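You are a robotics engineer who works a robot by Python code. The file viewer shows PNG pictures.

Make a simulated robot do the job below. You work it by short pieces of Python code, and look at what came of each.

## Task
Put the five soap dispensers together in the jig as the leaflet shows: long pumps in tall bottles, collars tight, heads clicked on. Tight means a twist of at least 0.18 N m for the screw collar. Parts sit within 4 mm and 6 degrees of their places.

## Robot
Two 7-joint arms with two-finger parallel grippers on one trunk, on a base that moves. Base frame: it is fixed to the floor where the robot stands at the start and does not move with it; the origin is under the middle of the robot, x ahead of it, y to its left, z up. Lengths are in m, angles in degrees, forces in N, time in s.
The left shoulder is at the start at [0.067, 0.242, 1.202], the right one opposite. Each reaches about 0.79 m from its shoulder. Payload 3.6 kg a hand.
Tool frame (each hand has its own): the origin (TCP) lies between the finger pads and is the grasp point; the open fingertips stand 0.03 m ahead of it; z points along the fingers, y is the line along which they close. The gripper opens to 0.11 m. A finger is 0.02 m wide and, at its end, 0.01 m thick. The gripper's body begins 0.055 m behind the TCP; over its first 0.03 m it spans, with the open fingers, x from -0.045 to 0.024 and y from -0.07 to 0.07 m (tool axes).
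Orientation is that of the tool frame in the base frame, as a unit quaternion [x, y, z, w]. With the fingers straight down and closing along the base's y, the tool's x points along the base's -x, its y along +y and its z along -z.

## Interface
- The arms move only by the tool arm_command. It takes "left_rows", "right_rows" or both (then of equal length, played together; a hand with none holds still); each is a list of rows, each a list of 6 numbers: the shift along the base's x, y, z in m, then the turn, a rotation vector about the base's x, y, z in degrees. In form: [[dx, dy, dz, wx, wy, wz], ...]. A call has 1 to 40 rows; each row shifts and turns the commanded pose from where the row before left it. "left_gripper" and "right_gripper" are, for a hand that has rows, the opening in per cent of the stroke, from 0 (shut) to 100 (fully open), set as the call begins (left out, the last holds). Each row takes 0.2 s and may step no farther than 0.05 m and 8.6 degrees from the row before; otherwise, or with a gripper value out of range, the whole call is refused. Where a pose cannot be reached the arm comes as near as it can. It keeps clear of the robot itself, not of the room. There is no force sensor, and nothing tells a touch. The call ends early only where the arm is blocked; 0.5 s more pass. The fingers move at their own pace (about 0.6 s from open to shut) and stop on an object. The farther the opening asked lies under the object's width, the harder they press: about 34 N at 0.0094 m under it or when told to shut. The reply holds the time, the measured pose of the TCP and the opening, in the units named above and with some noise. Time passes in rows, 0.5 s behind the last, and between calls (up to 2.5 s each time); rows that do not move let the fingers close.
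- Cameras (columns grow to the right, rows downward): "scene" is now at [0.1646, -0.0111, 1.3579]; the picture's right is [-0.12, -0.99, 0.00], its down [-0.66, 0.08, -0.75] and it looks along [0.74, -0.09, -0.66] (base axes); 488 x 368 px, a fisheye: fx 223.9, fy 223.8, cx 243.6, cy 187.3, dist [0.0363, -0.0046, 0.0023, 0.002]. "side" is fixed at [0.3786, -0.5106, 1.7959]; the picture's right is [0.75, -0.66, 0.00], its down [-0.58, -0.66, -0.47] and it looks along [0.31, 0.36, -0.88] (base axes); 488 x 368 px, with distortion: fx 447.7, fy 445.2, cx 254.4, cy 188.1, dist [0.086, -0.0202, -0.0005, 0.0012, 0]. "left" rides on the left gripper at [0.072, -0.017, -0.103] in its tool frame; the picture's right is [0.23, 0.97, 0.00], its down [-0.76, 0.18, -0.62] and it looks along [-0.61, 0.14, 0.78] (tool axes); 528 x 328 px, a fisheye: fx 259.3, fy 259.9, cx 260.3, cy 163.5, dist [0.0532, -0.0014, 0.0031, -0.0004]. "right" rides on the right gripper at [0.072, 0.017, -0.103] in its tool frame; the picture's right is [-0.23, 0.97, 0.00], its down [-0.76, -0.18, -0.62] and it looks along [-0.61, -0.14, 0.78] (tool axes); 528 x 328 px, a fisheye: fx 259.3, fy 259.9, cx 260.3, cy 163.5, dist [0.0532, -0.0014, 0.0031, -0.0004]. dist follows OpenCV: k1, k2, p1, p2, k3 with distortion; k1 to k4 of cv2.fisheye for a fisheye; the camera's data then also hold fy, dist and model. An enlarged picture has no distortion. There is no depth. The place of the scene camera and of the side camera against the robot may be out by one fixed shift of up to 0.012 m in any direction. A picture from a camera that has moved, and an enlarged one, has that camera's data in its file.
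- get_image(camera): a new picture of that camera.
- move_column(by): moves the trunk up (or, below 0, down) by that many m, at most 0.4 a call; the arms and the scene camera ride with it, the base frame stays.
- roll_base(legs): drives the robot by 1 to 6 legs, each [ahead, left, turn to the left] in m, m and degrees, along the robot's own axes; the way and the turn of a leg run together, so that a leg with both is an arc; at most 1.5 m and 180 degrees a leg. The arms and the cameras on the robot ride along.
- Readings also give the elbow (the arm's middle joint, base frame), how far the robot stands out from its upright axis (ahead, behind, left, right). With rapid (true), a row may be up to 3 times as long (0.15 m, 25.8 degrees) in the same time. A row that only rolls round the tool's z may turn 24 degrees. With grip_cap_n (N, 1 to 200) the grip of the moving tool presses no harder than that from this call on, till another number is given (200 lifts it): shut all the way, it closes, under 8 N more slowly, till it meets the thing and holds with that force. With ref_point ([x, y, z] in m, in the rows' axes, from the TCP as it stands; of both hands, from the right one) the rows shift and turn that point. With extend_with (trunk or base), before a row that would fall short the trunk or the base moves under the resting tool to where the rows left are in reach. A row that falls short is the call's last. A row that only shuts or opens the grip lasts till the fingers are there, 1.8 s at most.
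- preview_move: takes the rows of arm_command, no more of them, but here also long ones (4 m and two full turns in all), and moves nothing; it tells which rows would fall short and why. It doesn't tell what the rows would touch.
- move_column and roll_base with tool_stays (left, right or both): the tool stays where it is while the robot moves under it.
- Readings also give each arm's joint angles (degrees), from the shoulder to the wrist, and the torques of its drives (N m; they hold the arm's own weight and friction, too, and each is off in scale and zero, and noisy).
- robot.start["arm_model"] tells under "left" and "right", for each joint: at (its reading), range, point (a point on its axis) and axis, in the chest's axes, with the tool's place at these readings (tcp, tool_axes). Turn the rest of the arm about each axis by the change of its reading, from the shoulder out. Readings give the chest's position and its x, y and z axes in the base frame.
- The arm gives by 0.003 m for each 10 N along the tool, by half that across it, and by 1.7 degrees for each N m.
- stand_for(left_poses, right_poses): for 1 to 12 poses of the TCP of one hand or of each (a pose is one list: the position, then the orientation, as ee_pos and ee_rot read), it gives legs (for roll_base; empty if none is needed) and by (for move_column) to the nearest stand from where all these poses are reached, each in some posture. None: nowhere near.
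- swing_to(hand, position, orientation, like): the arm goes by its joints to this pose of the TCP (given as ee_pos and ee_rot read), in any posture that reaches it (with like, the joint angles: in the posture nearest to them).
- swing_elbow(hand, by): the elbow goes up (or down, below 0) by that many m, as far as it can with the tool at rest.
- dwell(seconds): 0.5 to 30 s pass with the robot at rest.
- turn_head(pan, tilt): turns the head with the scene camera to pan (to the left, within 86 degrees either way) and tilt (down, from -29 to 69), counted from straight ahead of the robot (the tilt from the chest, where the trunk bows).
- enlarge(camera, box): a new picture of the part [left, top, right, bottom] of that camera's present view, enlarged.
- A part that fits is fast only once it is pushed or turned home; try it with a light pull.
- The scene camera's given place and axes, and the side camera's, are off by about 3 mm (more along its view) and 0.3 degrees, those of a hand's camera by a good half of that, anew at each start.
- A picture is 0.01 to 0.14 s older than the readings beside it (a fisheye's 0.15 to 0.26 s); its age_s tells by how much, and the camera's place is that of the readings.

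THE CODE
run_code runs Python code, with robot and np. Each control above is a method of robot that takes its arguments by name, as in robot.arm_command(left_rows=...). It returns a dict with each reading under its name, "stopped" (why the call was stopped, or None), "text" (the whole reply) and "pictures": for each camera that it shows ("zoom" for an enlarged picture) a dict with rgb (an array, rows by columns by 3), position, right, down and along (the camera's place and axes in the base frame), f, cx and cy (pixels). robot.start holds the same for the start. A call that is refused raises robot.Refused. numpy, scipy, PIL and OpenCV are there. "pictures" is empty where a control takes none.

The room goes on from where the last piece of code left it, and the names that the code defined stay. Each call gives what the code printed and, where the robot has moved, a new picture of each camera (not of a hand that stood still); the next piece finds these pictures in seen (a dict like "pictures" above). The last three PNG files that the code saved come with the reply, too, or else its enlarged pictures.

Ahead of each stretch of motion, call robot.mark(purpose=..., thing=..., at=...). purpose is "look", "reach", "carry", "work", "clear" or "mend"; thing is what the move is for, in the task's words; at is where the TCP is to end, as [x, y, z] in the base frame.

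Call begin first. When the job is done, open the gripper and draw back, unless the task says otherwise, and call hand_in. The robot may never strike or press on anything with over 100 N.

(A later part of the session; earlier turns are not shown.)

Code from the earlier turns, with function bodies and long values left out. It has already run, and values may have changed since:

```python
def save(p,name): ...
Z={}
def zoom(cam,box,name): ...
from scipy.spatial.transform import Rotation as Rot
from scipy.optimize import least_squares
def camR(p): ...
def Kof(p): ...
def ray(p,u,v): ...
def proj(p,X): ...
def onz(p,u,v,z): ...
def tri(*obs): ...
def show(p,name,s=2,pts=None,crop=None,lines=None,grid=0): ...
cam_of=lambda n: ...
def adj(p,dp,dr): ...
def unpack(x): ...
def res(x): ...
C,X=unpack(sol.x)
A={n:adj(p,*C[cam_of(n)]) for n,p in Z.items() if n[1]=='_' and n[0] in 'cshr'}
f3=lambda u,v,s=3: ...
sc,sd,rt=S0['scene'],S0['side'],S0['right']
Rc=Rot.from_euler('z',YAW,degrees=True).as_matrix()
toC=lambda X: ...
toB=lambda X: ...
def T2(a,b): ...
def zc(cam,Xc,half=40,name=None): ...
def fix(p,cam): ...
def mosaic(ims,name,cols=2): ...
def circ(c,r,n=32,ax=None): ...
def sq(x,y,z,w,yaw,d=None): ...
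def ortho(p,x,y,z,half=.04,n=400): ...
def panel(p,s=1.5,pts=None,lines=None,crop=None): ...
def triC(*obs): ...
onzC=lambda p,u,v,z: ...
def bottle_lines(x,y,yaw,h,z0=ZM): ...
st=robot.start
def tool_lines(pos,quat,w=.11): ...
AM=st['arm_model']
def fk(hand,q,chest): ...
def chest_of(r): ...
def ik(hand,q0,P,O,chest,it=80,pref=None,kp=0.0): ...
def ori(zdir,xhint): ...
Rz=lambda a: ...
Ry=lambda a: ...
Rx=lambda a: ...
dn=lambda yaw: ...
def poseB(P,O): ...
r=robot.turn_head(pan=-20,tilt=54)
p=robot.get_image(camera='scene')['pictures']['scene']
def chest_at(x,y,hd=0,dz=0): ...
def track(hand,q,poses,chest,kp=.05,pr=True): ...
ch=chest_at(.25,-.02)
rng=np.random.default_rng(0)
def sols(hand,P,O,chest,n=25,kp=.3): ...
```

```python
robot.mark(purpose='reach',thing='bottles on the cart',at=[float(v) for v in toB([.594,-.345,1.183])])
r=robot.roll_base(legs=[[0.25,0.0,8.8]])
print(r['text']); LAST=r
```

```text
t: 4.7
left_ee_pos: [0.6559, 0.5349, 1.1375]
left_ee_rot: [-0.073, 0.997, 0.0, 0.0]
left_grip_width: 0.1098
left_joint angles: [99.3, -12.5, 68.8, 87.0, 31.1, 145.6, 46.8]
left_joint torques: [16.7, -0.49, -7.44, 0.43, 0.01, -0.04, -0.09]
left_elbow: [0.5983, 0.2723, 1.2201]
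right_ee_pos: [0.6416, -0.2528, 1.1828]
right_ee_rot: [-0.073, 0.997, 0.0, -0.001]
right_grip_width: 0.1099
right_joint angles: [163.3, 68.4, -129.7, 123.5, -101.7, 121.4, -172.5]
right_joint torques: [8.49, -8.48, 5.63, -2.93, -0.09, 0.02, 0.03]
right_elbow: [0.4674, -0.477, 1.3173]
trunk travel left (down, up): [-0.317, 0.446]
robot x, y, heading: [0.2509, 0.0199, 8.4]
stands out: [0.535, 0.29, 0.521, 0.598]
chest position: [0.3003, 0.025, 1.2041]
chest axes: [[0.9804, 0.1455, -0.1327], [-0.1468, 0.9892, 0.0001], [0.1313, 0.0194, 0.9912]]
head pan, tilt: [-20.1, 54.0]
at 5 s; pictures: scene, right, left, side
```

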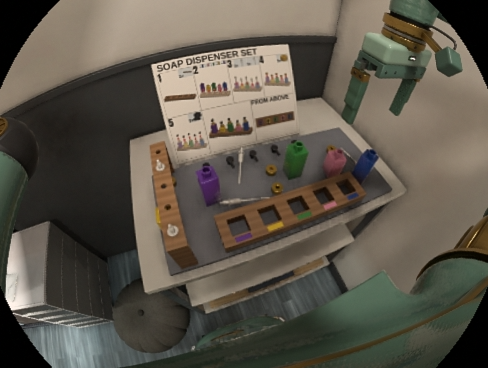

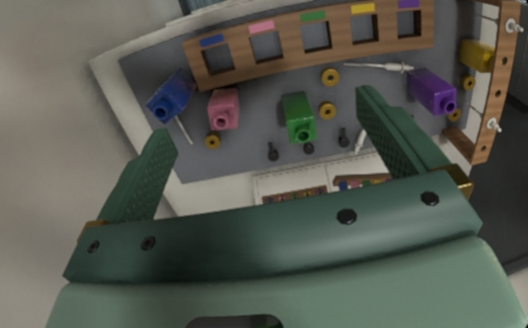

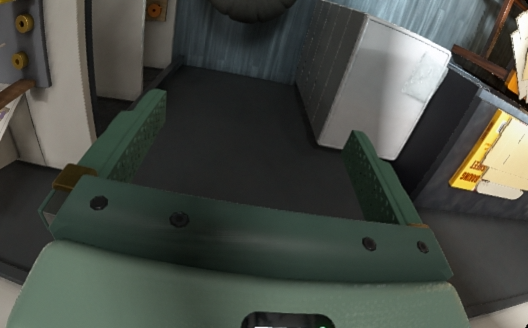

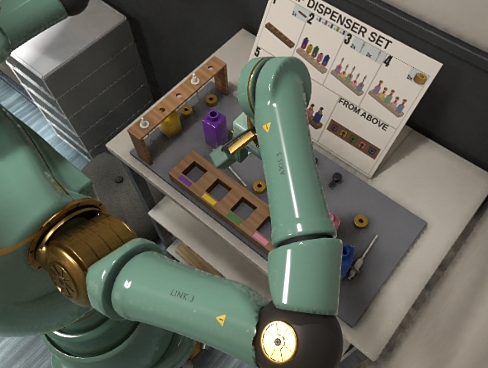

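```python
def pose_of(r,h): return toC(r[h+'_ee_pos']),Rc.T@Rot.from_quat(r[h+'_ee_rot']).as_matrix()
HC={'left':np.zeros(6),'right':np.zeros(6)}   # hand camera mount corrections, camera axes
SC=np.zeros(6)
def adjc(p,d):
    R=camR(p).T
    return adj(p,R@d[:3],R@d[3:])
def fix(p,cam):
    if cam=='side': return adj(p,*C['side'])
    if cam=='scene': return adjc(p,SC)
    return adjc(p,HC[cam])
R0=camR(st['pictures']['scene']); SC=np.r_[R0@C['scene'][0],R0@C['scene'][1]]
RAW={}
def zc(cam,Xc,half=44,name=None):
    cur=fix(robot.get_image(camera=cam)['pictures'][cam],cam)
    u,v=proj(cur,toB(Xc))[0]; H,W=cur['rgb'].shape[:2]
    hh=half*(H/W if cam=='side' else 1)
    box=[int(max(0,u-half)),int(max(0,v-hh)),int(min(W,u+half)),int(min(H,v+hh))]
    raw=robot.enlarge(camera=cam,box=box)['pictures']['zoom']; p=fix(raw,cam)
    if name: A[name]=p; RAW[name]=(cam,raw)
    return p
JIG=dict(x=.6125,y=-.269,z=.8985,yaw=0.,w=.0425)
def pk(i,J=None):
    J=J or JIG
    return np.array([J['x'],J['y'],J['z']])+Rz(J['yaw'])@[0,(2-i)*.075,0]
def jig_lines(J=None):
    J=J or JIG
    return [sq(*pk(i,J),J['w'],J['yaw']) for i in range(5)]
BOT={'purple':[.7242,-.0847,5.2,.112],'green':[.7269,-.3185,-2.2,.112],'pink':[.6925,-.4323,-9.4,.082],'blue':[.6401,-.5006,21.7,.112],'yellow':[.676,.029,-3,.082]}
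def all_lines(): return jig_lines()+sum([bottle_lines(*b) for b in BOT.values()],[])
ims=[]
for nm,X in [('R_blue',[.63,-.47,.93]),('R_pink',[.66,-.39,.92]),('R_j3',[.61,-.27,.9]),('R_green',[.74,-.29,.93]),('R_j1',[.63,-.15,.9]),('R_purple',[.70,-.04,.93])]:
    ims.append(panel(zc('right',X,48,nm),1,lines=all_lines()))
mosaic(ims,'m',3)
ims=[]
for nm,X in [('S_blue',[.65,-.46,.93]),('S_j3',[.63,-.3,.9]),('S_green',[.76,-.29,.92]),('S_j1',[.63,-.15,.9]),('S_purple',[.72,-.04,.93]),('S_p1',[.8,-.17,.88])]:
    ims.append(panel(zc('scene',X,41,nm),1,lines=all_lines()))
mosaic(ims,'m2',3)
```

```text
at 5 s; pictures: m.png, m2.png
```

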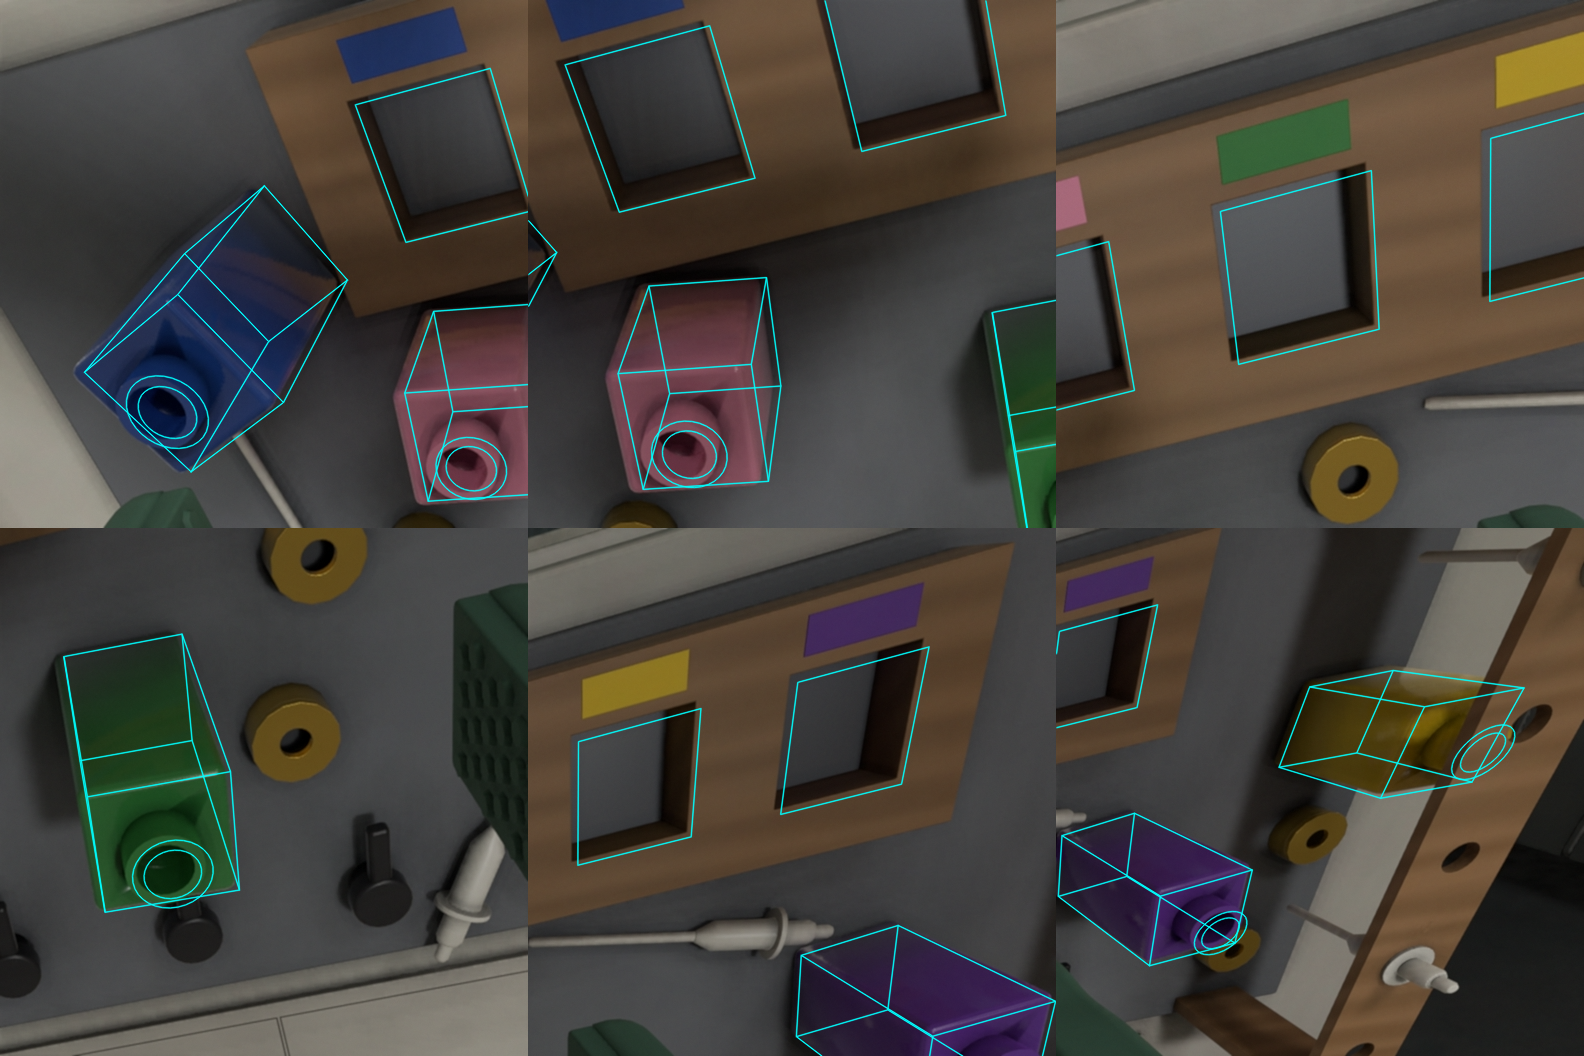

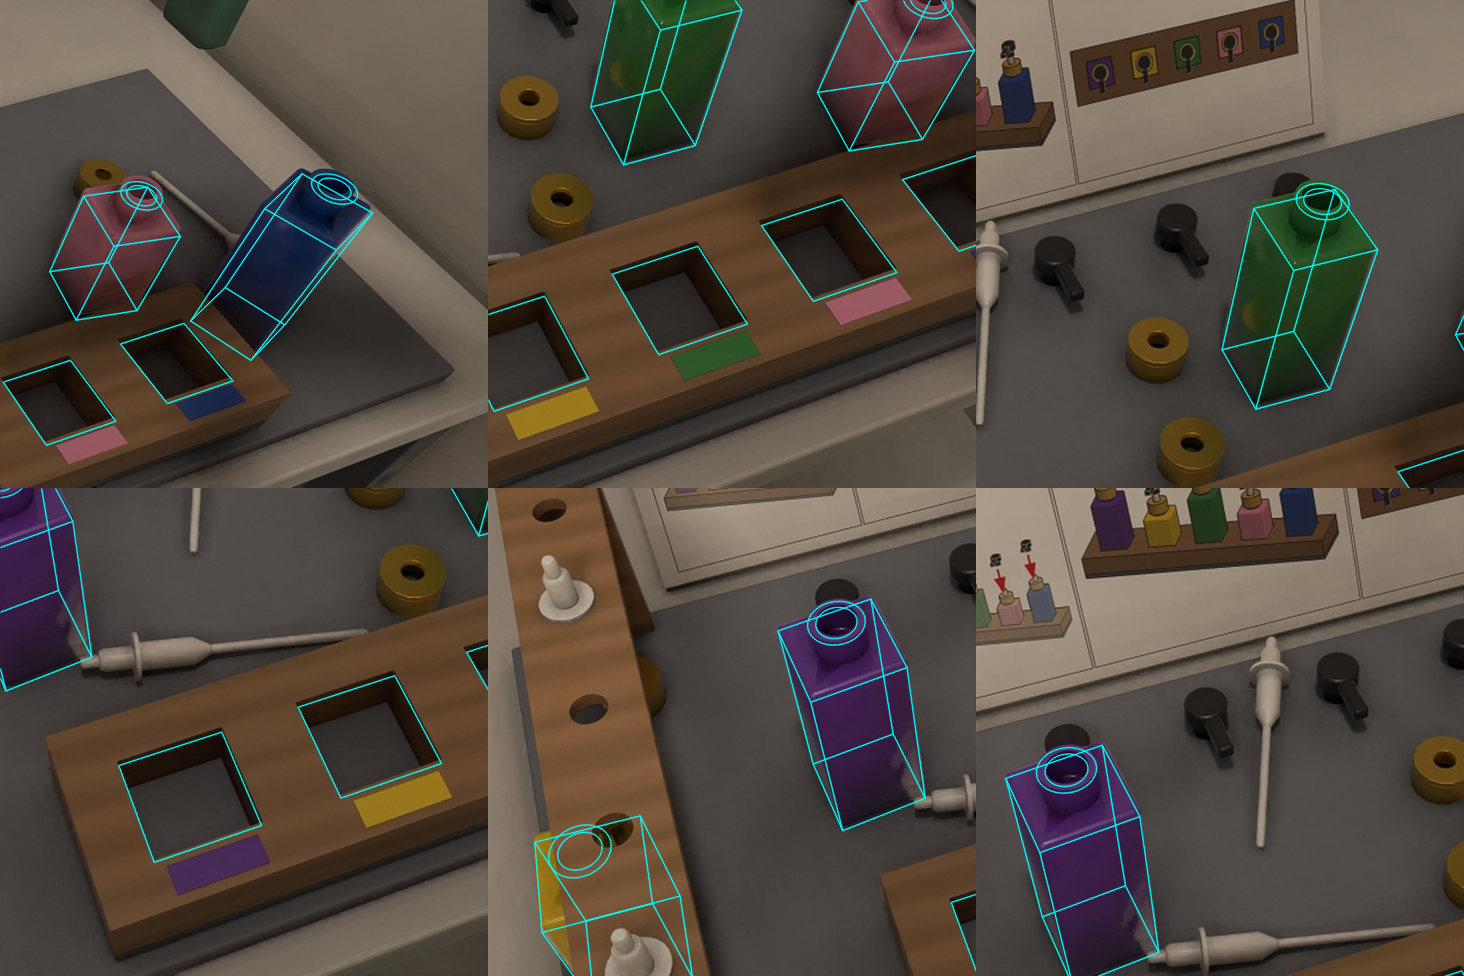

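```python
from scipy.ndimage import map_coordinates, gaussian_filter
for n,p in Z.items():
    if n[1]=='_' and n[0] in 'cshr' : RAW[n]=(cam_of(n),p)
def unadj(p,dp,dr): return adj(p,-dp,-dr)
for n in list(A):
    if n.startswith('side_'): RAW[n]=('side',unadj(A[n],*C['side']))
    if n.startswith('scene_'): RAW[n]=('scene',unadj(A[n],*C['scene']))
PRE={n for n in RAW if not n[0].isupper()}
def seg(a,b,n=6,m=.15): 
    t=np.linspace(m,1-m,n)[:,None]; d=(b-a)/np.linalg.norm(b-a)
    return a+(b-a)*t, np.tile(d,(n,1))
def rect_s(L,n=5):
    s=[seg(L[i],L[i+1],n) for i in range(4)]
    return np.concatenate([x[0] for x in s]),np.concatenate([x[1] for x in s])
def circ_s(c,r,n=20):
    t=np.arange(n)*2*np.pi/n
    return np.array(c)+r*np.c_[np.cos(t),np.sin(t),0*t],np.c_[-np.sin(t),np.cos(t),0*t]
_G={}
def gimg(p):
    k=id(p['rgb'])
    if k not in _G: _G[k]=(p['rgb'],np.sqrt(gaussian_filter(np.asarray(p['rgb']).astype(float),(1,1,0))+4)*16)
    return _G[k][1]
def find_edges(p,X,D,rng_m=.002,thr=2.0,minpx=3):
    q=proj(p,toB(X)); q2=proj(p,toB(X+D*.001)); t=q2-q; t/=np.linalg.norm(t,axis=1)[:,None]+1e-9; nrm=np.c_[-t[:,1],t[:,0]]
    dist=np.linalg.norm(toB(X)-p['position'],axis=1).mean(); R=max(minpx,rng_m*p['f']/dist)
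    s=np.arange(-R-1,R+1.01,.5); im=gimg(p); H,W=im.shape[:2]
    prof=0
    for o in(-1.5,0,1.5):
        pts=q[:,None,:]+nrm[:,None,:]*s[None,:,None]+t[:,None,:]*o
        prof=prof+np.stack([map_coordinates(im[...,c],[pts[...,1],pts[...,0]],order=1,mode='nearest') for c in range(3)],-1)/3
    g=np.linalg.norm(prof[:,2:]-prof[:,:-2],axis=2); s=s[1:-1]
    i=(g*np.exp(-.5*(s/R)**2)).argmax(1); ar=np.arange(len(i))
    ok=(i>0)&(i<len(s)-1)&(g[ar,i]>thr)&(q[:,0]>6)&(q[:,0]<W-6)&(q[:,1]>6)&(q[:,1]<H-6)&((toB(X)-p['position'])@p['along']>0.02)
    i=np.clip(i,1,len(s)-2); a,b,c=g[ar,i-1],g[ar,i],g[ar,i+1]
    off=s[i]+.5*np.clip(.5*(a-c)/(a-2*b+c-1e-9),-1,1)
    return q+nrm*off[:,None],nrm,ok
P0=dict(jx=.612,jy=-.2695,jz=.8985,jyaw=0.,jw=.0425,lx=-.033,lw=.034,ld=.013,hT=.9772,hS=.9474,rn=.008,cz=.8813,cr=.0055)
for k,b in BOT.items(): P0[k+'x'],P0[k+'y']=b[:2]
COL={'A':[.7502,-.2641],'B':[.6871,-.2523],'C':[.7393,.0339]}
COL['D']=list(onzC(A['side_purple'],342/1.5,62/1.5,.8813)[:2]); COL['E']=list(onzC(A['s_c'],333,103,.8813)[:2]); print(COL)
for k,c in COL.items(): P0['c'+k+'x'],P0['c'+k+'y']=c
def feats(P):
    J=dict(x=P['jx'],y=P['jy'],z=P['jz'],yaw=P['jyaw'],w=P['jw']); F={}
    for i in range(5):
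        F['pk%d'%i]=rect_s(sq(*pk(i,J),J['w'],J['yaw']))
        F['lb%d'%i]=rect_s(sq(*(pk(i,J)+Rz(J['yaw'])@[P['lx'],0,0]),P['ld'],J['yaw'],P['lw']),4)
    for k in BOT: F[k]=circ_s([P[k+'x'],P[k+'y'],P['hT' if BOT[k][3]>.1 else 'hS']],P['rn'])
    for k in COL: F['c'+k]=circ_s([P['c'+k+'x'],P['c'+k+'y'],P['cz']],P['cr'])
    return F
for n,uv in [('R_j3',[(1217-1056,137),(1349-1056,99),(1351-1056,148),(1222-1056,185),(1211-1056,205),(1366-1056,163),(1373-1056,323),(1230-1056,358)])]:
    for u,v in uv: print(onzC(A[n],u,v,.8985))
```

```text
{'A': [0.7502, -0.2641], 'B': [0.6871, -0.2523], 'C': [0.7393, 0.0339], 'D': [np.float64(0.8064954611331892), np.float64(0.008035213301236178)], 'E': [np.float64(0.7633483860003408), np.float64(-0.4835382079656111)]}
[ 0.5731 -0.2887  0.8985]
[ 0.5729 -0.2526  0.8985]
[ 0.5845 -0.2528  0.8985]
[ 0.5849 -0.2888  0.8985]
[ 0.5891 -0.2925  0.8985]
[ 0.5891 -0.249   0.8985]
[ 0.6317 -0.2493  0.8985]
[ 0.6314 -0.2925  0.8985]
at 5 s; pictures: none, as the robot has not moved
```

```python
P0.update(lx=-.0315,lw=.036,ld=.012,jw=.043)
CAMP={'side':np.r_[camR(sd)@C['side'][0],camR(sd)@C['side'][1]],'scene':SC.copy(),'left':np.zeros(6),'right':np.zeros(6),'shift':np.zeros(3),'odo':np.zeros(3)}
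POSEERR={}
def cam_fixed(n,CP):
    cam,p=RAW[n]; q=adjc(p,CP[cam])
    if cam in('scene','side'): q['position']=q['position']+CP['shift']
    if n in PRE or cam=='side':
        o=CP['odo']; R=Rot.from_rotvec([0,0,o[2]]).as_matrix(); c=np.array([.25,0,0])
        q=adj(q,R@(q['position']-c)+c-q['position']+[o[0],o[1],0],np.array([0,0,o[2]]))
    return q
pk_all=['pk%d'%i for i in range(5)]+['lb%d'%i for i in range(5)]
VIS={'c_a':['purple'],'c_b':['pk0','pk1','pk2','lb0','lb1','lb2','green','cA','cB'],'c_c':['pk3','pk4','lb3','lb4','pink','blue'],
's_b':['pk1','lb1','pk2','purple','green','cB'],'s_c':['pk4','pk3','lb4','pink','blue','cE'],'s_y':['cC','cD','purple'],'side_purple':['cC','cD','purple'],'side_green':['green','cB'],'side_pink':['pink','cE','pk4'],'side_blue':['blue'],'side_p2':['pk0','pk1','lb1','cB'],'side_p1':['cA','green'],
'r_a':['lb3','lb4','pk3'],'r_b':['lb2','pk2','lb3','pk3'],'h_b':['yellow','purple'],'h_y':['yellow','purple','cC'],
'R_blue':['pk4','lb4','blue','pink'],'R_pink':['pk4','pk3','pink'],'R_j3':['pk2','lb2','pk1','lb1','cB'],'R_green':['green','cA','cB'],'R_j1':['pk0','pk1','lb0','lb1'],'R_purple':['purple','cC','lb0'],
'S_blue':['pk3','pk4','lb3','lb4','pink','blue','cE'],'S_j3':['pk2','pk3','lb1','lb2','lb3','cA','cB'],'S_green':['green','cA','cB'],'S_j1':['pk0','pk1','lb0','lb1','cB'],'S_purple':['purple'],'S_p1':['purple']}
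def joint_fit(P,CP,VIS,rng_m,featf=None,extra=None):
    featf=featf or feats
    F=featf(P); obs=[]
    for n,fs in VIS.items():
        p=cam_fixed(n,CP)
        for f in fs:
            e,nr,ok=find_edges(p,*F[f],rng_m=rng_m)
            if ok.sum()>3: obs.append((n,f,e[ok],nr[ok],ok))
    pk_=list(P); ck=list(CP); 
    def unp(x):
        PP=dict(zip(pk_,x[:len(pk_)])); i=len(pk_); CC={}
        for k in ck: CC[k]=x[i:i+len(CP[k])]; i+=len(CP[k])
        return PP,CC
    sig={'side':np.r_[.002,.002,.003,[np.radians(.2)]*3],'scene':np.r_[.002,.002,.003,[np.radians(.2)]*3],'left':np.r_[.001,.001,.0016,[np.radians(.12)]*3],'right':np.r_[.001,.001,.0016,[np.radians(.12)]*3],'shift':np.full(3,.006),'odo':np.array([.0005,.0005,.001])}
    x0=np.r_[[P[k] for k in pk_],np.concatenate([CP[k] for k in ck])]
    def rs(x,det=False):
        PP,CC=unp(x); F=featf(PP); cams={n:cam_fixed(n,CC) for n in VIS}
        r=[((proj(cams[n],toB(F[f][0][ok]))-e)*nr).sum(1)/1.5 for n,f,e,nr,ok in obs]
        if det: return r
        return np.concatenate(r+[.8*CC[k]/sig[k] for k in ck]+[(x-x0)[:len(pk_)]*.1]+([extra(PP,CC)] if extra else []))
    s=least_squares(rs,x0,loss='cauchy',f_scale=1.,x_scale='jac',max_nfev=25)
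    r=rs(s.x,True); d={}
    for (n,f,*_),x in zip(obs,r): d.setdefault(n,[]).extend(np.abs(x)*1.5)
    return (*unp(s.x),{n:round(float(np.median(v)),2) for n,v in d.items()})
P1,CP1=P0,CAMP
for rg in(.0035,.0015,.001):
    P1,CP1,d=joint_fit(P1,CP1,VIS,rg)
print(d); print({k:round(float(v),4) for k,v in P1.items()})
for k,v in CP1.items(): print(k,v[:3],np.degrees(v[3:]))
```

```text
{'c_a': 0.12, 'c_b': 0.28, 'c_c': 0.19, 's_b': 0.16, 's_c': 0.09, 's_y': 0.28, 'side_purple': 0.4, 'side_green': 0.24, 'side_pink': 0.29, 'side_blue': 0.23, 'side_p2': 0.24, 'side_p1': 0.13, 'r_a': 0.25, 'r_b': 0.24, 'h_b': 0.12, 'h_y': 0.22, 'R_blue': 0.2, 'R_pink': 0.2, 'R_j3': 0.37, 'R_green': 0.29, 'R_j1': 0.3, 'R_purple': 0.23, 'S_blue': 0.22, 'S_j3': 0.39, 'S_green': 0.28, 'S_j1': 0.23, 'S_purple': 0.05, 'S_p1': 0.22}
{'jx': 0.6177, 'jy': -0.2726, 'jz': 0.8966, 'jyaw': 0.0034, 'jw': 0.0432, 'lx': -0.0318, 'lw': 0.0361, 'ld': 0.0121, 'hT': 0.9748, 'hS': 0.9466, 'rn': 0.008, 'cz': 0.878, 'cr': 0.005, 'purplex': 0.7294, 'purpley': -0.0891, 'greenx': 0.7322, 'greeny': -0.3228, 'pinkx': 0.6977, 'pinky': -0.4373, 'bluex': 0.6455, 'bluey': -0.5059, 'yellowx': 0.6808, 'yellowy': 0.0266, 'cAx': 0.756, 'cAy': -0.2686, 'cBx': 0.6931, 'cBy': -0.2567, 'cCx': 0.7461, 'cCy': 0.0302, 'cDx': 0.8134, 'cDy': 0.0047, 'cEx': 0.7685, 'cEy': -0.4882}
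side [0.0018 0.0017 0.0019] [-0.0354  0.0986  0.1073]
scene [-0.0003  0.0004  0.0053] [ 0.2908  0.2334 -0.0747]
left [0.0002 0.0001 0.0006] [-0.0894  0.0394  0.0801]
right [-0.0012  0.0041  0.0055] [-0.0495  0.017   0.3176]
shift [ 0.0055 -0.0009  0.0059] []
odo [0.0001 0.0005 0.0006] []
at 5 s; pictures: none, as the robot has not moved
```

```python
def pk(i,J=None):
    J=J or JIG
    return np.array([J['x'],J['y'],J['z']])+Rz(J['yaw'])@[0,(2-i)*J.get('pitch',.075),0]
def feats(P):
    J=dict(x=P['jx'],y=P['jy'],z=P['jz'],yaw=P['jyaw'],w=P['jw'],pitch=P['pitch']); F={}
    for i in range(5):
        F['pk%d'%i]=rect_s(sq(*pk(i,J),J['w'],J['yaw']))
        F['lb%d'%i]=rect_s(sq(*(pk(i,J)+Rz(J['yaw'])@[P['lx'],0,P['lz']]),P['ld'],J['yaw'],P['lw']),4)
    for k in BOT: F[k]=circ_s([P[k+'x'],P[k+'y'],P['hT' if BOT[k][3]>.1 else 'hS']],P['rn'])
    for k in COL: F['c'+k]=circ_s([P['c'+k+'x'],P['c'+k+'y'],P['cz']],P['cr'])
    return F
def grp(n):
    cam,p=RAW[n]
    return 'g_%s_%d_%d_%d'%(cam,*np.round(np.array(p['position'])*100))
def cam_fixed(n,CP):
    cam,p=RAW[n]; q=adjc(p,CP[cam]+(CP.get(grp(n),0) if cam!='side' else 0))
    if cam in('scene','side'): q['position']=q['position']+CP['shift']
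    if n in PRE or cam=='side':
        o=CP['odo']; R=Rot.from_rotvec([0,0,o[2]]).as_matrix(); c=np.array([.25,0,0])
        q=adj(q,R@(q['position']-c)+c-q['position']+[o[0],o[1],0],np.array([0,0,o[2]]))
    return q
def joint_fit(P,CP,VIS,rng_m,featf=None,extra=None,pw=3.):
    featf=featf or feats
    CP=dict(CP)
    for n in VIS:
        if RAW[n][0]!='side': CP.setdefault(grp(n),np.zeros(6))
    F=featf(P); obs=[]
    for n,fs in VIS.items():
        p=cam_fixed(n,CP)
        for f in fs:
            e,nr,ok=find_edges(p,*F[f],rng_m=rng_m)
            if ok.sum()>3: obs.append((n,f,e[ok],nr[ok],ok))
    pk_=list(P); ck=list(CP); 
    def unp(x):
        PP=dict(zip(pk_,x[:len(pk_)])); i=len(pk_); CC={}
        for k in ck: CC[k]=x[i:i+len(CP[k])]; i+=len(CP[k])
        return PP,CC
    sig={'side':np.r_[.002,.002,.003,[np.radians(.2)]*3],'scene':np.r_[.002,.002,.003,[np.radians(.2)]*3],'left':np.r_[.001,.001,.0016,[np.radians(.12)]*3],'right':np.r_[.001,.001,.0016,[np.radians(.12)]*3],'shift':np.full(3,.006),'odo':np.array([.0005,.0005,.001])}
    for k in ck: sig.setdefault(k,np.r_[[.0003]*3,[np.radians(.06)]*3])
    x0=np.r_[[P[k] for k in pk_],np.concatenate([CP[k] for k in ck])]
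    def rs(x,det=False):
        PP,CC=unp(x); F=featf(PP); cams={n:cam_fixed(n,CC) for n in VIS}
        r=[((proj(cams[n],toB(F[f][0][ok]))-e)*nr).sum(1) for n,f,e,nr,ok in obs]
        if det: return r
        r=np.concatenate(r); r=np.sign(r)*np.sqrt(np.log1p(r**2))/pw
        return np.concatenate([r]+[CC[k]/sig[k] for k in ck]+[(x-x0)[:len(pk_)]*.1]+([extra(PP,CC)] if extra else []))
    s=least_squares(rs,x0,x_scale='jac',max_nfev=20)
    r=rs(s.x,True); d={}
    for (n,f,*_),x in zip(obs,r): d.setdefault(n,[]).extend(np.abs(x))
    return (*unp(s.x),{n:round(float(np.median(v)),2) for n,v in d.items()})
P1=dict(P1); P1.update(pitch=.075,lz=0.0003)
for rg in(.001,.001):
    P1,CP1,d=joint_fit(P1,CP1,VIS,rg,pw=1.5)
print(d); print({k:round(float(v),4) for k,v in P1.items()})
for k,v in CP1.items(): print(k,v[:3],np.degrees(v[3:]))
```

```text
{'c_a': 0.12, 'c_b': 0.19, 'c_c': 0.15, 's_b': 0.18, 's_c': 0.11, 's_y': 0.16, 'side_purple': 0.3, 'side_green': 0.21, 'side_pink': 0.26, 'side_blue': 0.18, 'side_p2': 0.16, 'side_p1': 0.14, 'r_a': 0.14, 'r_b': 0.21, 'h_b': 0.11, 'h_y': 0.23, 'R_blue': 0.24, 'R_pink': 0.21, 'R_j3': 0.35, 'R_green': 0.23, 'R_j1': 0.15, 'R_purple': 0.23, 'S_blue': 0.15, 'S_j3': 0.33, 'S_green': 0.27, 'S_j1': 0.18, 'S_purple': 0.04, 'S_p1': 0.2}
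{'jx': 0.6131, 'jy': -0.2705, 'jz': 0.898, 'jyaw': 0.0833, 'jw': 0.0432, 'lx': -0.032, 'lw': 0.036, 'ld': 0.0121, 'hT': 0.9763, 'hS': 0.9483, 'rn': 0.0079, 'cz': 0.8799, 'cr': 0.005, 'purplex': 0.7242, 'purpley': -0.087, 'greenx': 0.7274, 'greeny': -0.3205, 'pinkx': 0.693, 'pinky': -0.4349, 'bluex': 0.6411, 'bluey': -0.5034, 'yellowx': 0.6763, 'yellowy': 0.0271, 'cAx': 0.7509, 'cAy': -0.2662, 'cBx': 0.6882, 'cBy': -0.2545, 'cCx': 0.7405, 'cCy': 0.0318, 'cDx': 0.8078, 'cDy': 0.0065, 'cEx': 0.7638, 'cEy': -0.4856, 'pitch': 0.0749, 'lz': 0.0005}
side [0.0004 0.0005 0.0002] [-0.0584  0.0342  0.0229]
scene [0.     0.0003 0.0021] [ 0.281   0.1787 -0.1408]
left [ 0.0005 -0.001  -0.001 ] [ 0.0781 -0.0036  0.1177]
right [-0.0002  0.001   0.0014] [-0.0513  0.0335  0.1991]
shift [0.0027 0.0001 0.0044] []
odo [ 0.0002 -0.0001  0.0002] []
g_scene_16_-1_136 [-0.     -0.0001  0.0001] [ 0.0399 -0.0273 -0.0033]
g_right_27_-31_128 [-0.0001  0.0001 -0.0001] [-0.0244 -0.0122  0.008 ]
g_left_40_44_124 [ 0.     -0.0001 -0.    ] [ 0.0195 -0.0009  0.0294]
g_right_57_-25_128 [0.     0.     0.0001] [0.0116 0.0205 0.0418]
g_scene_40_1_134 [ 0.      0.0001 -0.0001] [-0.0146  0.0434 -0.0094]
at 5 s; pictures: none, as the robot has not moved
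```

```python
CP=CP1
def fix(p,cam):
    q=adjc(p,CP[cam])
    if cam in('scene','side'): q['position']=q['position']+CP['shift']
    if cam=='side':
        o=CP['odo']; R=Rot.from_rotvec([0,0,o[2]]).as_matrix(); c=np.array([.25,0,0])
        q=adj(q,R@(q['position']-c)+c-q['position']+[o[0],o[1],0],np.array([0,0,o[2]]))
    return q
for n in RAW: A[n]=cam_fixed(n,CP)
JIG=dict(x=P1['jx'],y=P1['jy'],z=P1['jz'],yaw=P1['jyaw'],w=P1['jw'],pitch=P1['pitch'])
for k in BOT: BOT[k][0],BOT[k][1]=P1[k+'x'],P1[k+'y']; BOT[k][3]=.112 if BOT[k][3]>.1 else .084
for k in COL: COL[k]=[P1['c'+k+'x'],P1['c'+k+'y']]
ZM=.8642
def bottle_lines(x,y,yaw,h,z0=None):
    z0=ZM if z0 is None else z0
    a=sq(x,y,z0,.04,yaw); b=sq(x,y,z0+h-.016,.04,yaw)
    return [a,b,circ([x,y,z0+h],.0112),circ([x,y,z0+h],.008)]+[np.array([a[i],b[i]]) for i in range(4)]
CMD={h:pose_of(LAST,h) for h in('left','right')}
def W(P,O=None,v=.045,w=8.,ov=0): return dict(P=np.array(P,float),O=O,v=v,w=w,ov=ov)
def prof(n,ra=1.5):
    i=np.arange(n)+.5; w=np.minimum(1,np.minimum(i,n-i)/ra); return w/w.sum()
def plan(h,wps,start=None):
    """segments with trapezoid speed; ov = rows by which a segment overlaps the one before"""
    for k in range(12):
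        f=1-.06*k; P,O=start or CMD[h]; P0_,O0_=P,O; segs=[]; t=0
        for wp in wps:
            O1=O if wp['O'] is None else wp['O']; d=wp['P']-P; rv=Rot.from_matrix(O1@O.T).as_rotvec(); n=1
            while prof(n).max()*np.linalg.norm(d)>wp['v']*f or prof(n).max()*np.degrees(np.linalg.norm(rv))>wp['w']*f: n+=1
            t0=max(t-min(wp['ov'],n-1),segs[-1][0] if segs else 0); segs.append((t0,n,d,rv)); t=max(t,t0+n); P,O=wp['P'],O1
        poses=[(P0_,O0_)]
        for i in range(1,t+1):
            p=P0_.copy(); o=O0_
            for t0,n,d,rv in segs:
                s=prof(n)[:max(0,min(n,i-t0))].sum(); p=p+d*s; o=Rot.from_rotvec(rv*s).as_matrix()@o
            poses.append((p,o))
        rows=[list(toB(b[0]-a[0]))+list(toB(Rot.from_matrix(b[1]@a[1].T).as_rotvec(degrees=True))) for a,b in zip(poses[:-1],poses[1:])]
        R_=np.array(rows)
        if np.linalg.norm(R_[:,:3],axis=1).max()<.0495 and np.linalg.norm(R_[:,3:],axis=1).max()<8.55: break
    return [[float(x) for x in r] for r in rows],poses
def state(r,hs=('left','right')):
    for h in hs:
        P,O=pose_of(r,h); e=Rot.from_matrix(O@CMD[h][1].T).as_rotvec(degrees=True)
        print(h,'P',P,'dP mm',np.round((P-CMD[h][0])*1000,1),'dR',np.round(e,1),'grip',r[h+'_grip_width'],'\n   q',r[h+'_joint angles'],'tau',r[h+'_joint torques'],'elbow',np.round(toC(r[h+'_elbow']),3))
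    if r['stopped']: print('STOPPED',r['stopped'])
def pv(**kw):
    r=robot.preview_move(**{h+'_rows':plan(h,w)[0] for h,w in kw.items()}); print(r['text']); return r
def go(mark=None,lg=None,rg=None,cap=None,quiet=False,**kw):
    """kw: left=[waypoints], right=[waypoints]; lg, rg: opening in mm"""
    global LAST
    pl={h:(plan(h,w) if len(w) else ([[0.]*6],[CMD[h]]*2)) for h,w in kw.items()}
    n=max(len(p[0]) for p in pl.values())
    if mark:
        h=mark[2] if len(mark)>2 else list(kw)[0]
        robot.mark(purpose=mark[0],thing=mark[1],at=[float(x) for x in toB(pl[h][1][-1][0])])
    for i in range(0,n,40):
        a={h+'_rows':(p[0]+[[0.]*6]*(n-len(p[0])))[i:i+40] for h,p in pl.items()}
        if i==0:
            if lg is not None: a['left_gripper']=float(np.clip(lg/110*100,0,100))
            if rg is not None: a['right_gripper']=float(np.clip(rg/110*100,0,100))
            if cap is not None: a['grip_cap_n']=cap
        r=robot.arm_command(**a); LAST=r
        if r['stopped']: break
    for h,p in pl.items(): CMD[h]=pose_of(r,h) if r['stopped'] else p[1][-1]
    if not quiet or r['stopped']: print('rows',n,'t',r['t'],'chest z',r['chest position'][2]); state(r,list(kw))
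    if r['stopped']: print(r['text']); raise RuntimeError('stopped')
    return r
b=BOT['pink']
wp=[W([b[0],b[1],1.02],dn(b[2]-90))]
print(len(plan('right',wp)[0]))
r=pv(right=wp+[W([b[0],b[1],.935]),W([b[0],b[1],.98]),W(list(pk(3)[:2])+[.98],dn(-90))])
print(r.keys())
mosaic([panel(A[n],1,lines=all_lines()) for n in ['R_blue','R_green','R_purple','side_blue','side_pink','h_y']],'m',3)
```

```text
14
every row is in reach
dict_keys(['stopped', 'text', 'every row is in reach', 'pictures'])
at 5 s; pictures: scene, side, m.png
```

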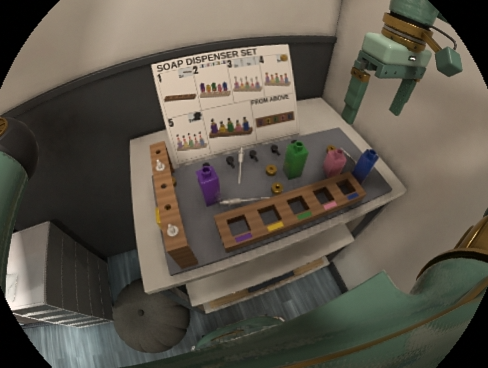

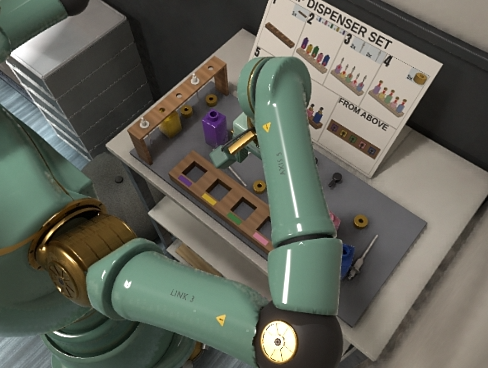

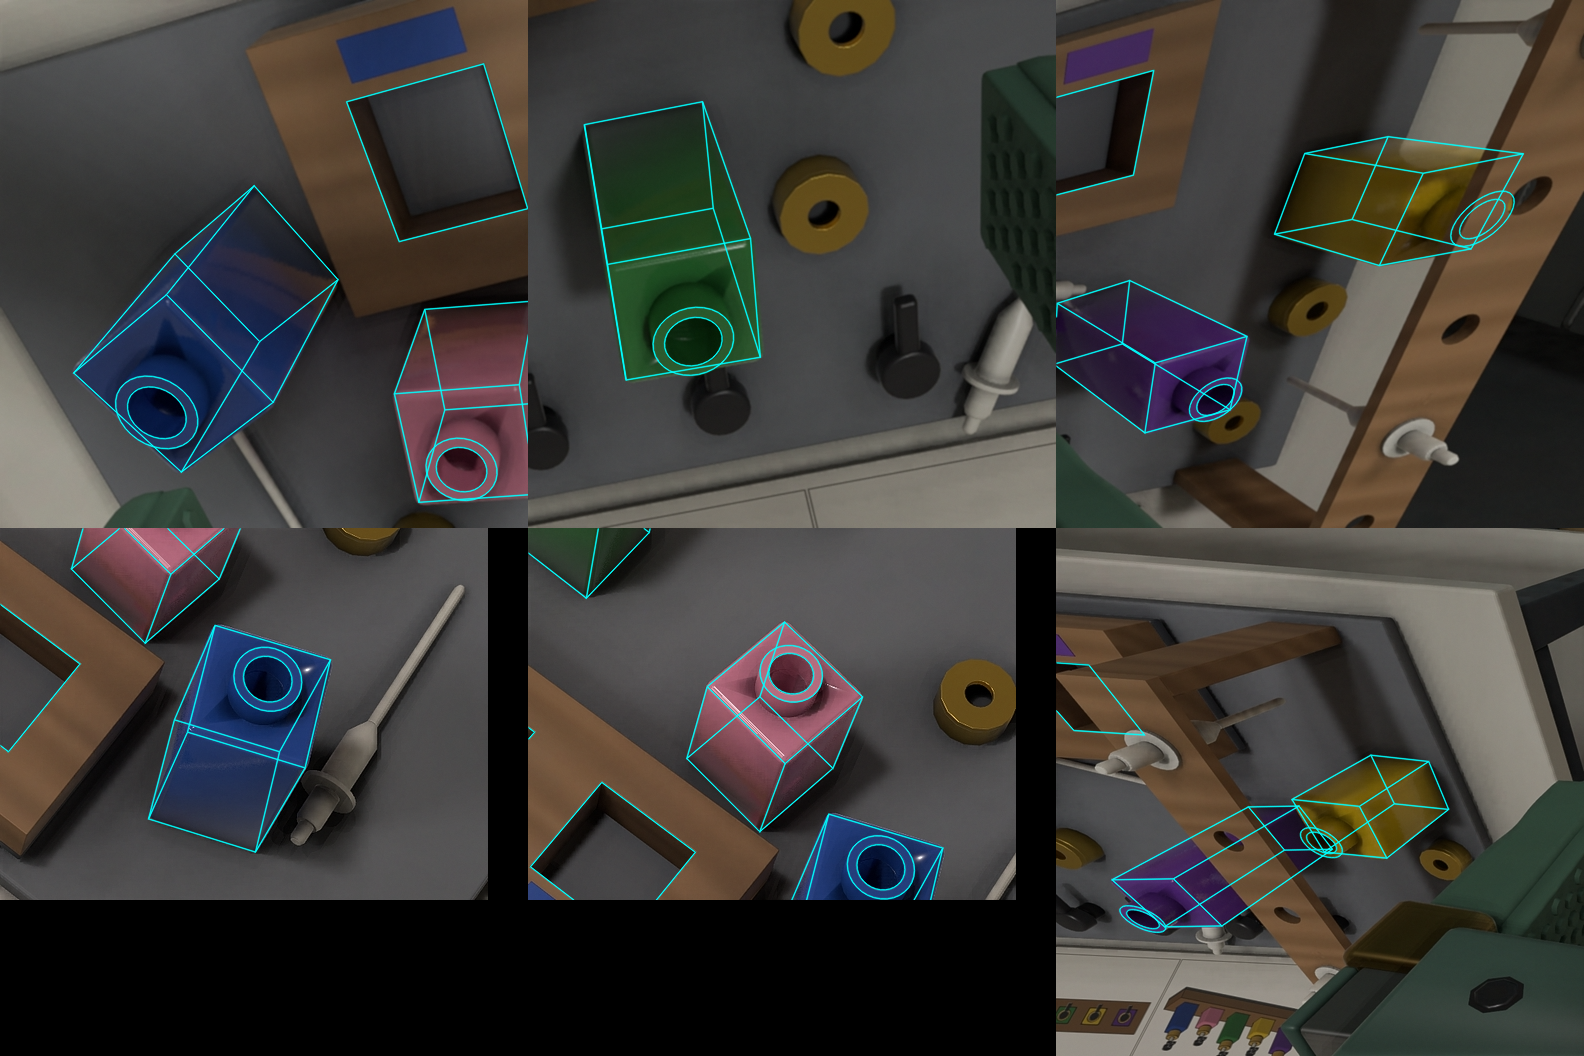

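```python
# pocket floor height from the far wall's foot
for n,i in [('R_j3',2),('R_pink',3),('R_j1',0)]:
    sc_=[]
    for z in np.arange(.862,.885,.0005):
        L=sq(*pk(i)[:2],z,JIG['w'],0); X,D=seg(L[1],L[2],8,.3)
        e,nr,ok=find_edges(A[n],X,D,rng_m=.0015); d=((proj(A[n],toB(X))-e)*nr).sum(1)[ok]
        sc_.append((abs(np.median(d)) if ok.sum()>5 else 9,z))
    print(n,sorted(sc_)[:2])
b=BOT['pink']
r=go(('reach','pink bottle'),rg=62,right=[W([b[0],b[1],1.02],dn(b[2]-90))])
p=zc('right',[b[0],b[1],.93],70,'H_pink')
mosaic([panel(p,1.5,lines=all_lines())],'m',1)
```

```text
R_j3 [(np.float64(0.0376635601434694), np.float64(0.8739999999999987)), (np.float64(0.37560121670267066), np.float64(0.8744999999999986))]
R_pink [(np.float64(0.01720258540388949), np.float64(0.8734999999999987)), (np.float64(0.4551626000222971), np.float64(0.8729999999999988))]
R_j1 [(np.float64(0.16111306391473487), np.float64(0.8734999999999987)), (np.float64(0.19670206677089594), np.float64(0.8739999999999987))]
rows 14 t 7.9 chest z 1.2048
right P [ 0.6918 -0.4341  1.0196] dP mm [-1.2  0.8 -0.4] dR [ 0.   0.2 -0.2] grip 0.0625 
   q [123.0, 71.7, -119.7, 104.9, -114.6, 99.9, -80.8] tau [10.66, -5.39, 7.1, -0.73, -0.04, 0.03, -0.03] elbow [ 0.43  -0.551  1.244]
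at 8 s; pictures: scene, right, side, m.png
```

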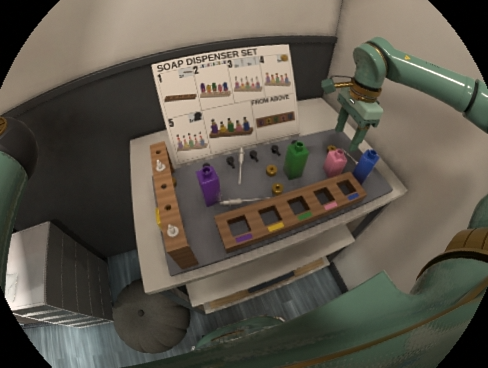

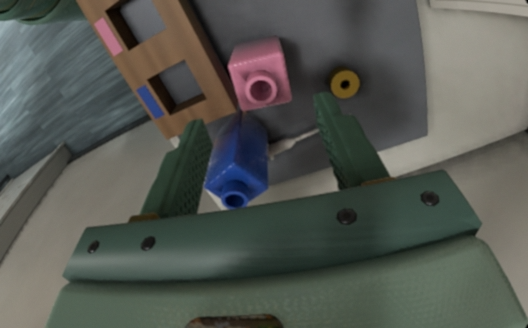

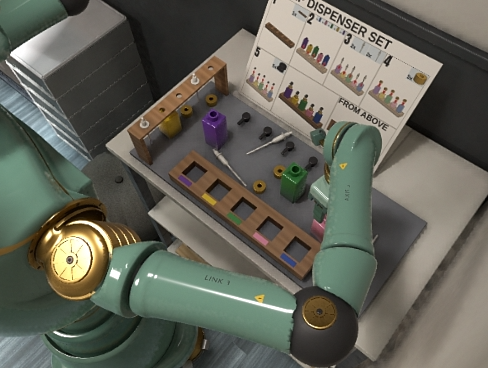

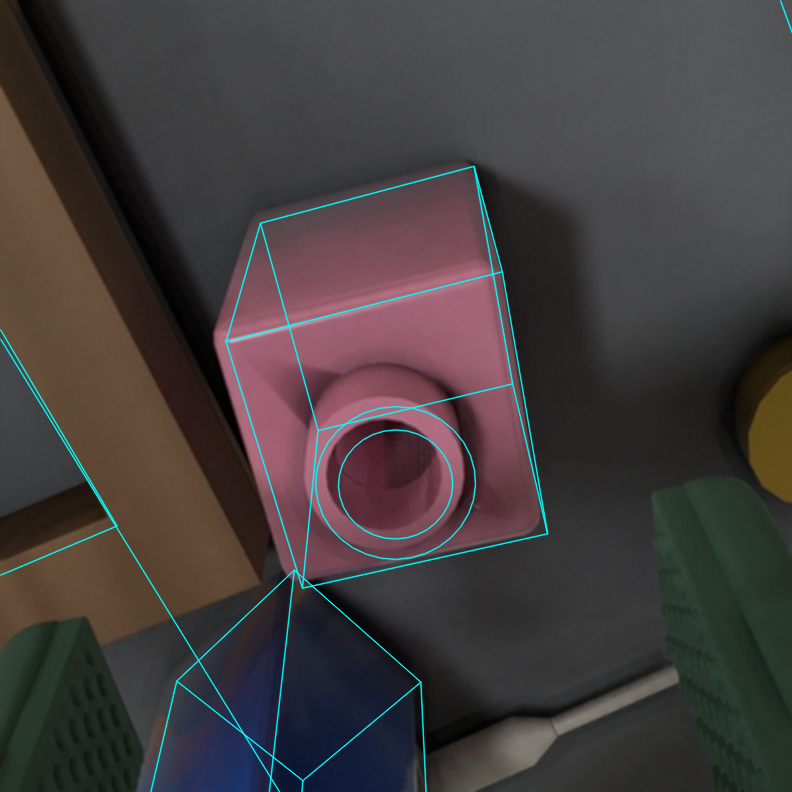

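```python
zc('right',[.61,-.40,.9],55,'H_pk4'); zc('right',[.76,-.485,.88],44,'H_cE'); zc('right',[.641,-.503,.976],44,'H_blue'); zc('right',[.693,-.435,.948],44,'H_pink')
VIS.update(H_pk4=['pk3','pk4','lb3','lb4'],H_cE=['cE'],H_blue=['blue'],H_pink=['pink'])
for rg in(.003,.001):
    P1,CP1,d=joint_fit(P1,CP1,VIS,rg,pw=1.5)
def report():
    print(d); print({k:round(float(v),4) for k,v in P1.items()})
    for k,v in CP1.items(): print(k,v[:3],np.degrees(v[3:]))
report()
r=robot.get_image(camera='right'); state(r,['right']) if 'right_ee_pos' in r else print(r.keys())
# camera place in the tool frame as given
P,O=pose_of(LAST,'right'); p=r['pictures']['right']; print((toC(p['position'])-P)@O, toC(p['along'])@O)
```

```text
{'c_a': 0.18, 'c_b': 0.16, 'c_c': 0.18, 's_b': 0.2, 's_c': 0.14, 's_y': 0.17, 'side_purple': 0.29, 'side_green': 0.2, 'side_pink': 0.24, 'side_blue': 0.14, 'side_p2': 0.16, 'side_p1': 0.13, 'r_a': 0.11, 'r_b': 0.29, 'h_b': 0.11, 'h_y': 0.27, 'R_blue': 0.27, 'R_pink': 0.14, 'R_j3': 0.34, 'R_green': 0.21, 'R_j1': 0.12, 'R_purple': 0.26, 'S_blue': 0.19, 'S_j3': 0.36, 'S_green': 0.3, 'S_j1': 0.2, 'S_purple': 0.06, 'S_p1': 0.12, 'H_pk4': 0.32, 'H_cE': 1.3, 'H_blue': 0.27, 'H_pink': 0.59}
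{'jx': 0.6134, 'jy': -0.2692, 'jz': 0.8975, 'jyaw': 0.0515, 'jw': 0.0432, 'lx': -0.032, 'lw': 0.036, 'ld': 0.0121, 'hT': 0.976, 'hS': 0.9481, 'rn': 0.008, 'cz': 0.8796, 'cr': 0.005, 'purplex': 0.7247, 'purpley': -0.0856, 'greenx': 0.7277, 'greeny': -0.3192, 'pinkx': 0.6932, 'pinky': -0.4337, 'bluex': 0.6412, 'bluey': -0.5022, 'yellowx': 0.6766, 'yellowy': 0.0284, 'cAx': 0.7512, 'cAy': -0.265, 'cBx': 0.6885, 'cBy': -0.2532, 'cCx': 0.741, 'cCy': 0.0332, 'cDx': 0.8083, 'cDy': 0.0078, 'cEx': 0.7639, 'cEy': -0.4846, 'pitch': 0.075, 'lz': 0.0005}
side [ 0.0004  0.0003 -0.0005] [-0.06    0.0617  0.0381]
scene [-0.0002  0.0005  0.0021] [ 0.3328  0.2088 -0.1116]
left [ 0.0009 -0.0009 -0.0004] [0.0685 0.0529 0.104 ]
right [0.0011 0.0011 0.0012] [-0.0447  0.0416  0.1176]
shift [0.0025 0.0017 0.004 ] []
odo [ 0.0001 -0.     -0.0001] []
g_scene_16_-1_136 [-0.     -0.0001  0.0001] [ 0.0374 -0.0307 -0.0114]
g_right_27_-31_128 [-0.0001 -0.     -0.    ] [ 0.0011 -0.0254  0.0292]
g_left_40_44_124 [ 0.0001 -0.0001 -0.    ] [0.0171 0.0132 0.026 ]
g_right_57_-25_128 [ 0.0001 -0.0002  0.0003] [ 0.0162 -0.0079  0.1457]
g_scene_40_1_134 [ 0.      0.0001 -0.0001] [-0.0075  0.0495  0.0013]
g_right_77_-25_112 [ 0.0001  0.0003 -0.0002] [-0.0285  0.0436 -0.1455]
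dict_keys(['stopped', 'text', 'taken', 'pictures'])
[ 0.0731  0.0165 -0.1011] [-0.6079 -0.1425  0.7811]
at 8 s; pictures: 086_zoom.png, 088_zoom.png, 090_zoom.png
```

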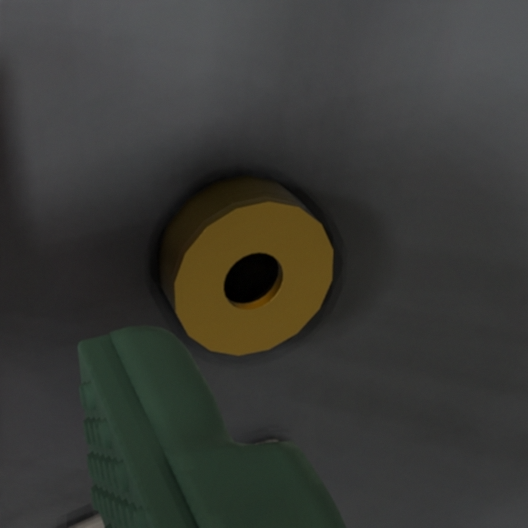

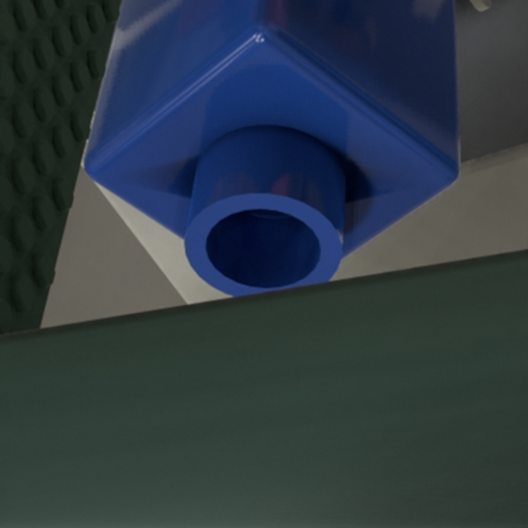

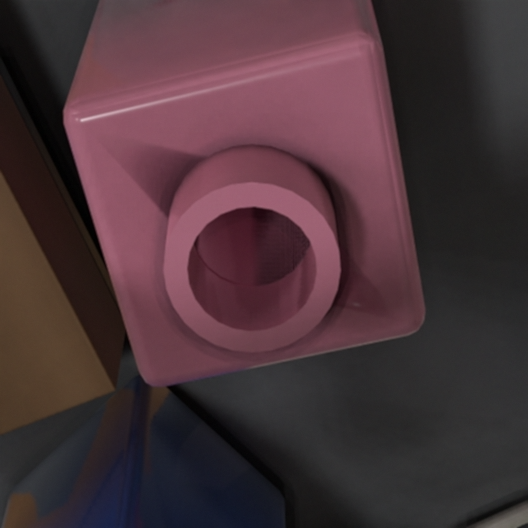

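```python
def adopt():
    global CP,JIG
    CP=CP1
    for n in RAW: A[n]=cam_fixed(n,CP)
    JIG=dict(x=P1['jx'],y=P1['jy'],z=P1['jz'],yaw=P1['jyaw'],w=P1['jw'],pitch=P1['pitch'])
    for k in BOT: BOT[k][0],BOT[k][1]=P1[k+'x'],P1[k+'y']
    for k in COL: COL[k]=[P1['c'+k+'x'],P1['c'+k+'y']]
adopt(); ZM=.864
def intool(r,h,p=None):
    P,O=pose_of(r,h); p=p or r['pictures'][h]; return (toC(p['position'])-P)@O, toC(p['along'])@O,toC(p['right'])@O
print(intool(st,'right')); print(intool(st,'left')); print(intool(LAST,'right')); print(intool(LAST,'right',seen['right']))
print(LAST['pictures']['right']['position'],seen['right']['position'],RAW['H_pink'][1]['position'],RAW['H_pk4'][1]['position'])
print(r['text'],r['taken'])
print(fk('right',LAST['right_joint angles'],chest_of(LAST))[0],pose_of(LAST,'right')[0],CMD['right'][0])
print(LAST['right_ee_rot'])
```

```text
(array([ 0.0708,  0.0159, -0.1012]), array([-0.6046, -0.1403,  0.7841]), array([-0.2264,  0.9741, -0.0002]))
(array([ 0.0711, -0.0167, -0.1031]), array([-0.6081,  0.1399,  0.7815]), array([0.2259, 0.9742, 0.0014]))
Traceback (most recent call last):
  File "code25", line 12, in <module>
    print(intool(st,'right')); print(intool(st,'left')); print(intool(LAST,'right')); print(intool(LAST,'right',seen['right']))
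                                                               ~~~~~~^^^^^^^^^^^^^^
  File "code25", line 11, in intool
    P,O=pose_of(r,h); p=p or r['pictures'][h]; return (toC(p['position'])-P)@O, toC(p['along'])@O,toC(p['right'])@O
                             ~~~~~~~~~~~~~^^^
KeyError: 'right'
at 8 s; pictures: none, as the robot has not moved
```

```python
print(LAST['pictures'].keys())
print(intool(LAST,'right',seen['right']))
print(seen['right']['position'],RAW['H_pink'][1]['position'],RAW['H_pk4'][1]['position'])
print(r['text'],r['taken'])
print(fk('right',LAST['right_joint angles'],chest_of(LAST))[0],pose_of(LAST,'right')[0],CMD['right'][0])
print(LAST['right_ee_rot'])
print(intool(dict(right_ee_pos=[0.6416, -0.2528, 1.1828],right_ee_rot=[-0.073, 0.997, 0.0, -0.001]),'right',RAW['R_j3'][1]))
```

```text
dict_keys([])
(array([ 0.0731,  0.0165, -0.1011]), array([-0.6079, -0.1425,  0.7811]), array([-0.2291,  0.9734, -0.0006]))
[ 0.7688 -0.2476  1.1207] [ 0.7688 -0.2476  1.1207] [ 0.7688 -0.2476  1.1207]
taken 
[ 0.6918 -0.4345  1.0191] [ 0.6918 -0.4341  1.0196] [ 0.693  -0.4349  1.02  ]
[0.711, 0.703, -0.001, -0.001]
(array([ 0.074 ,  0.0165, -0.1017]), array([-0.6075, -0.1421,  0.7815]), array([-0.2261,  0.9742,  0.0013]))
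at 8 s; pictures: none, as the robot has not moved
```

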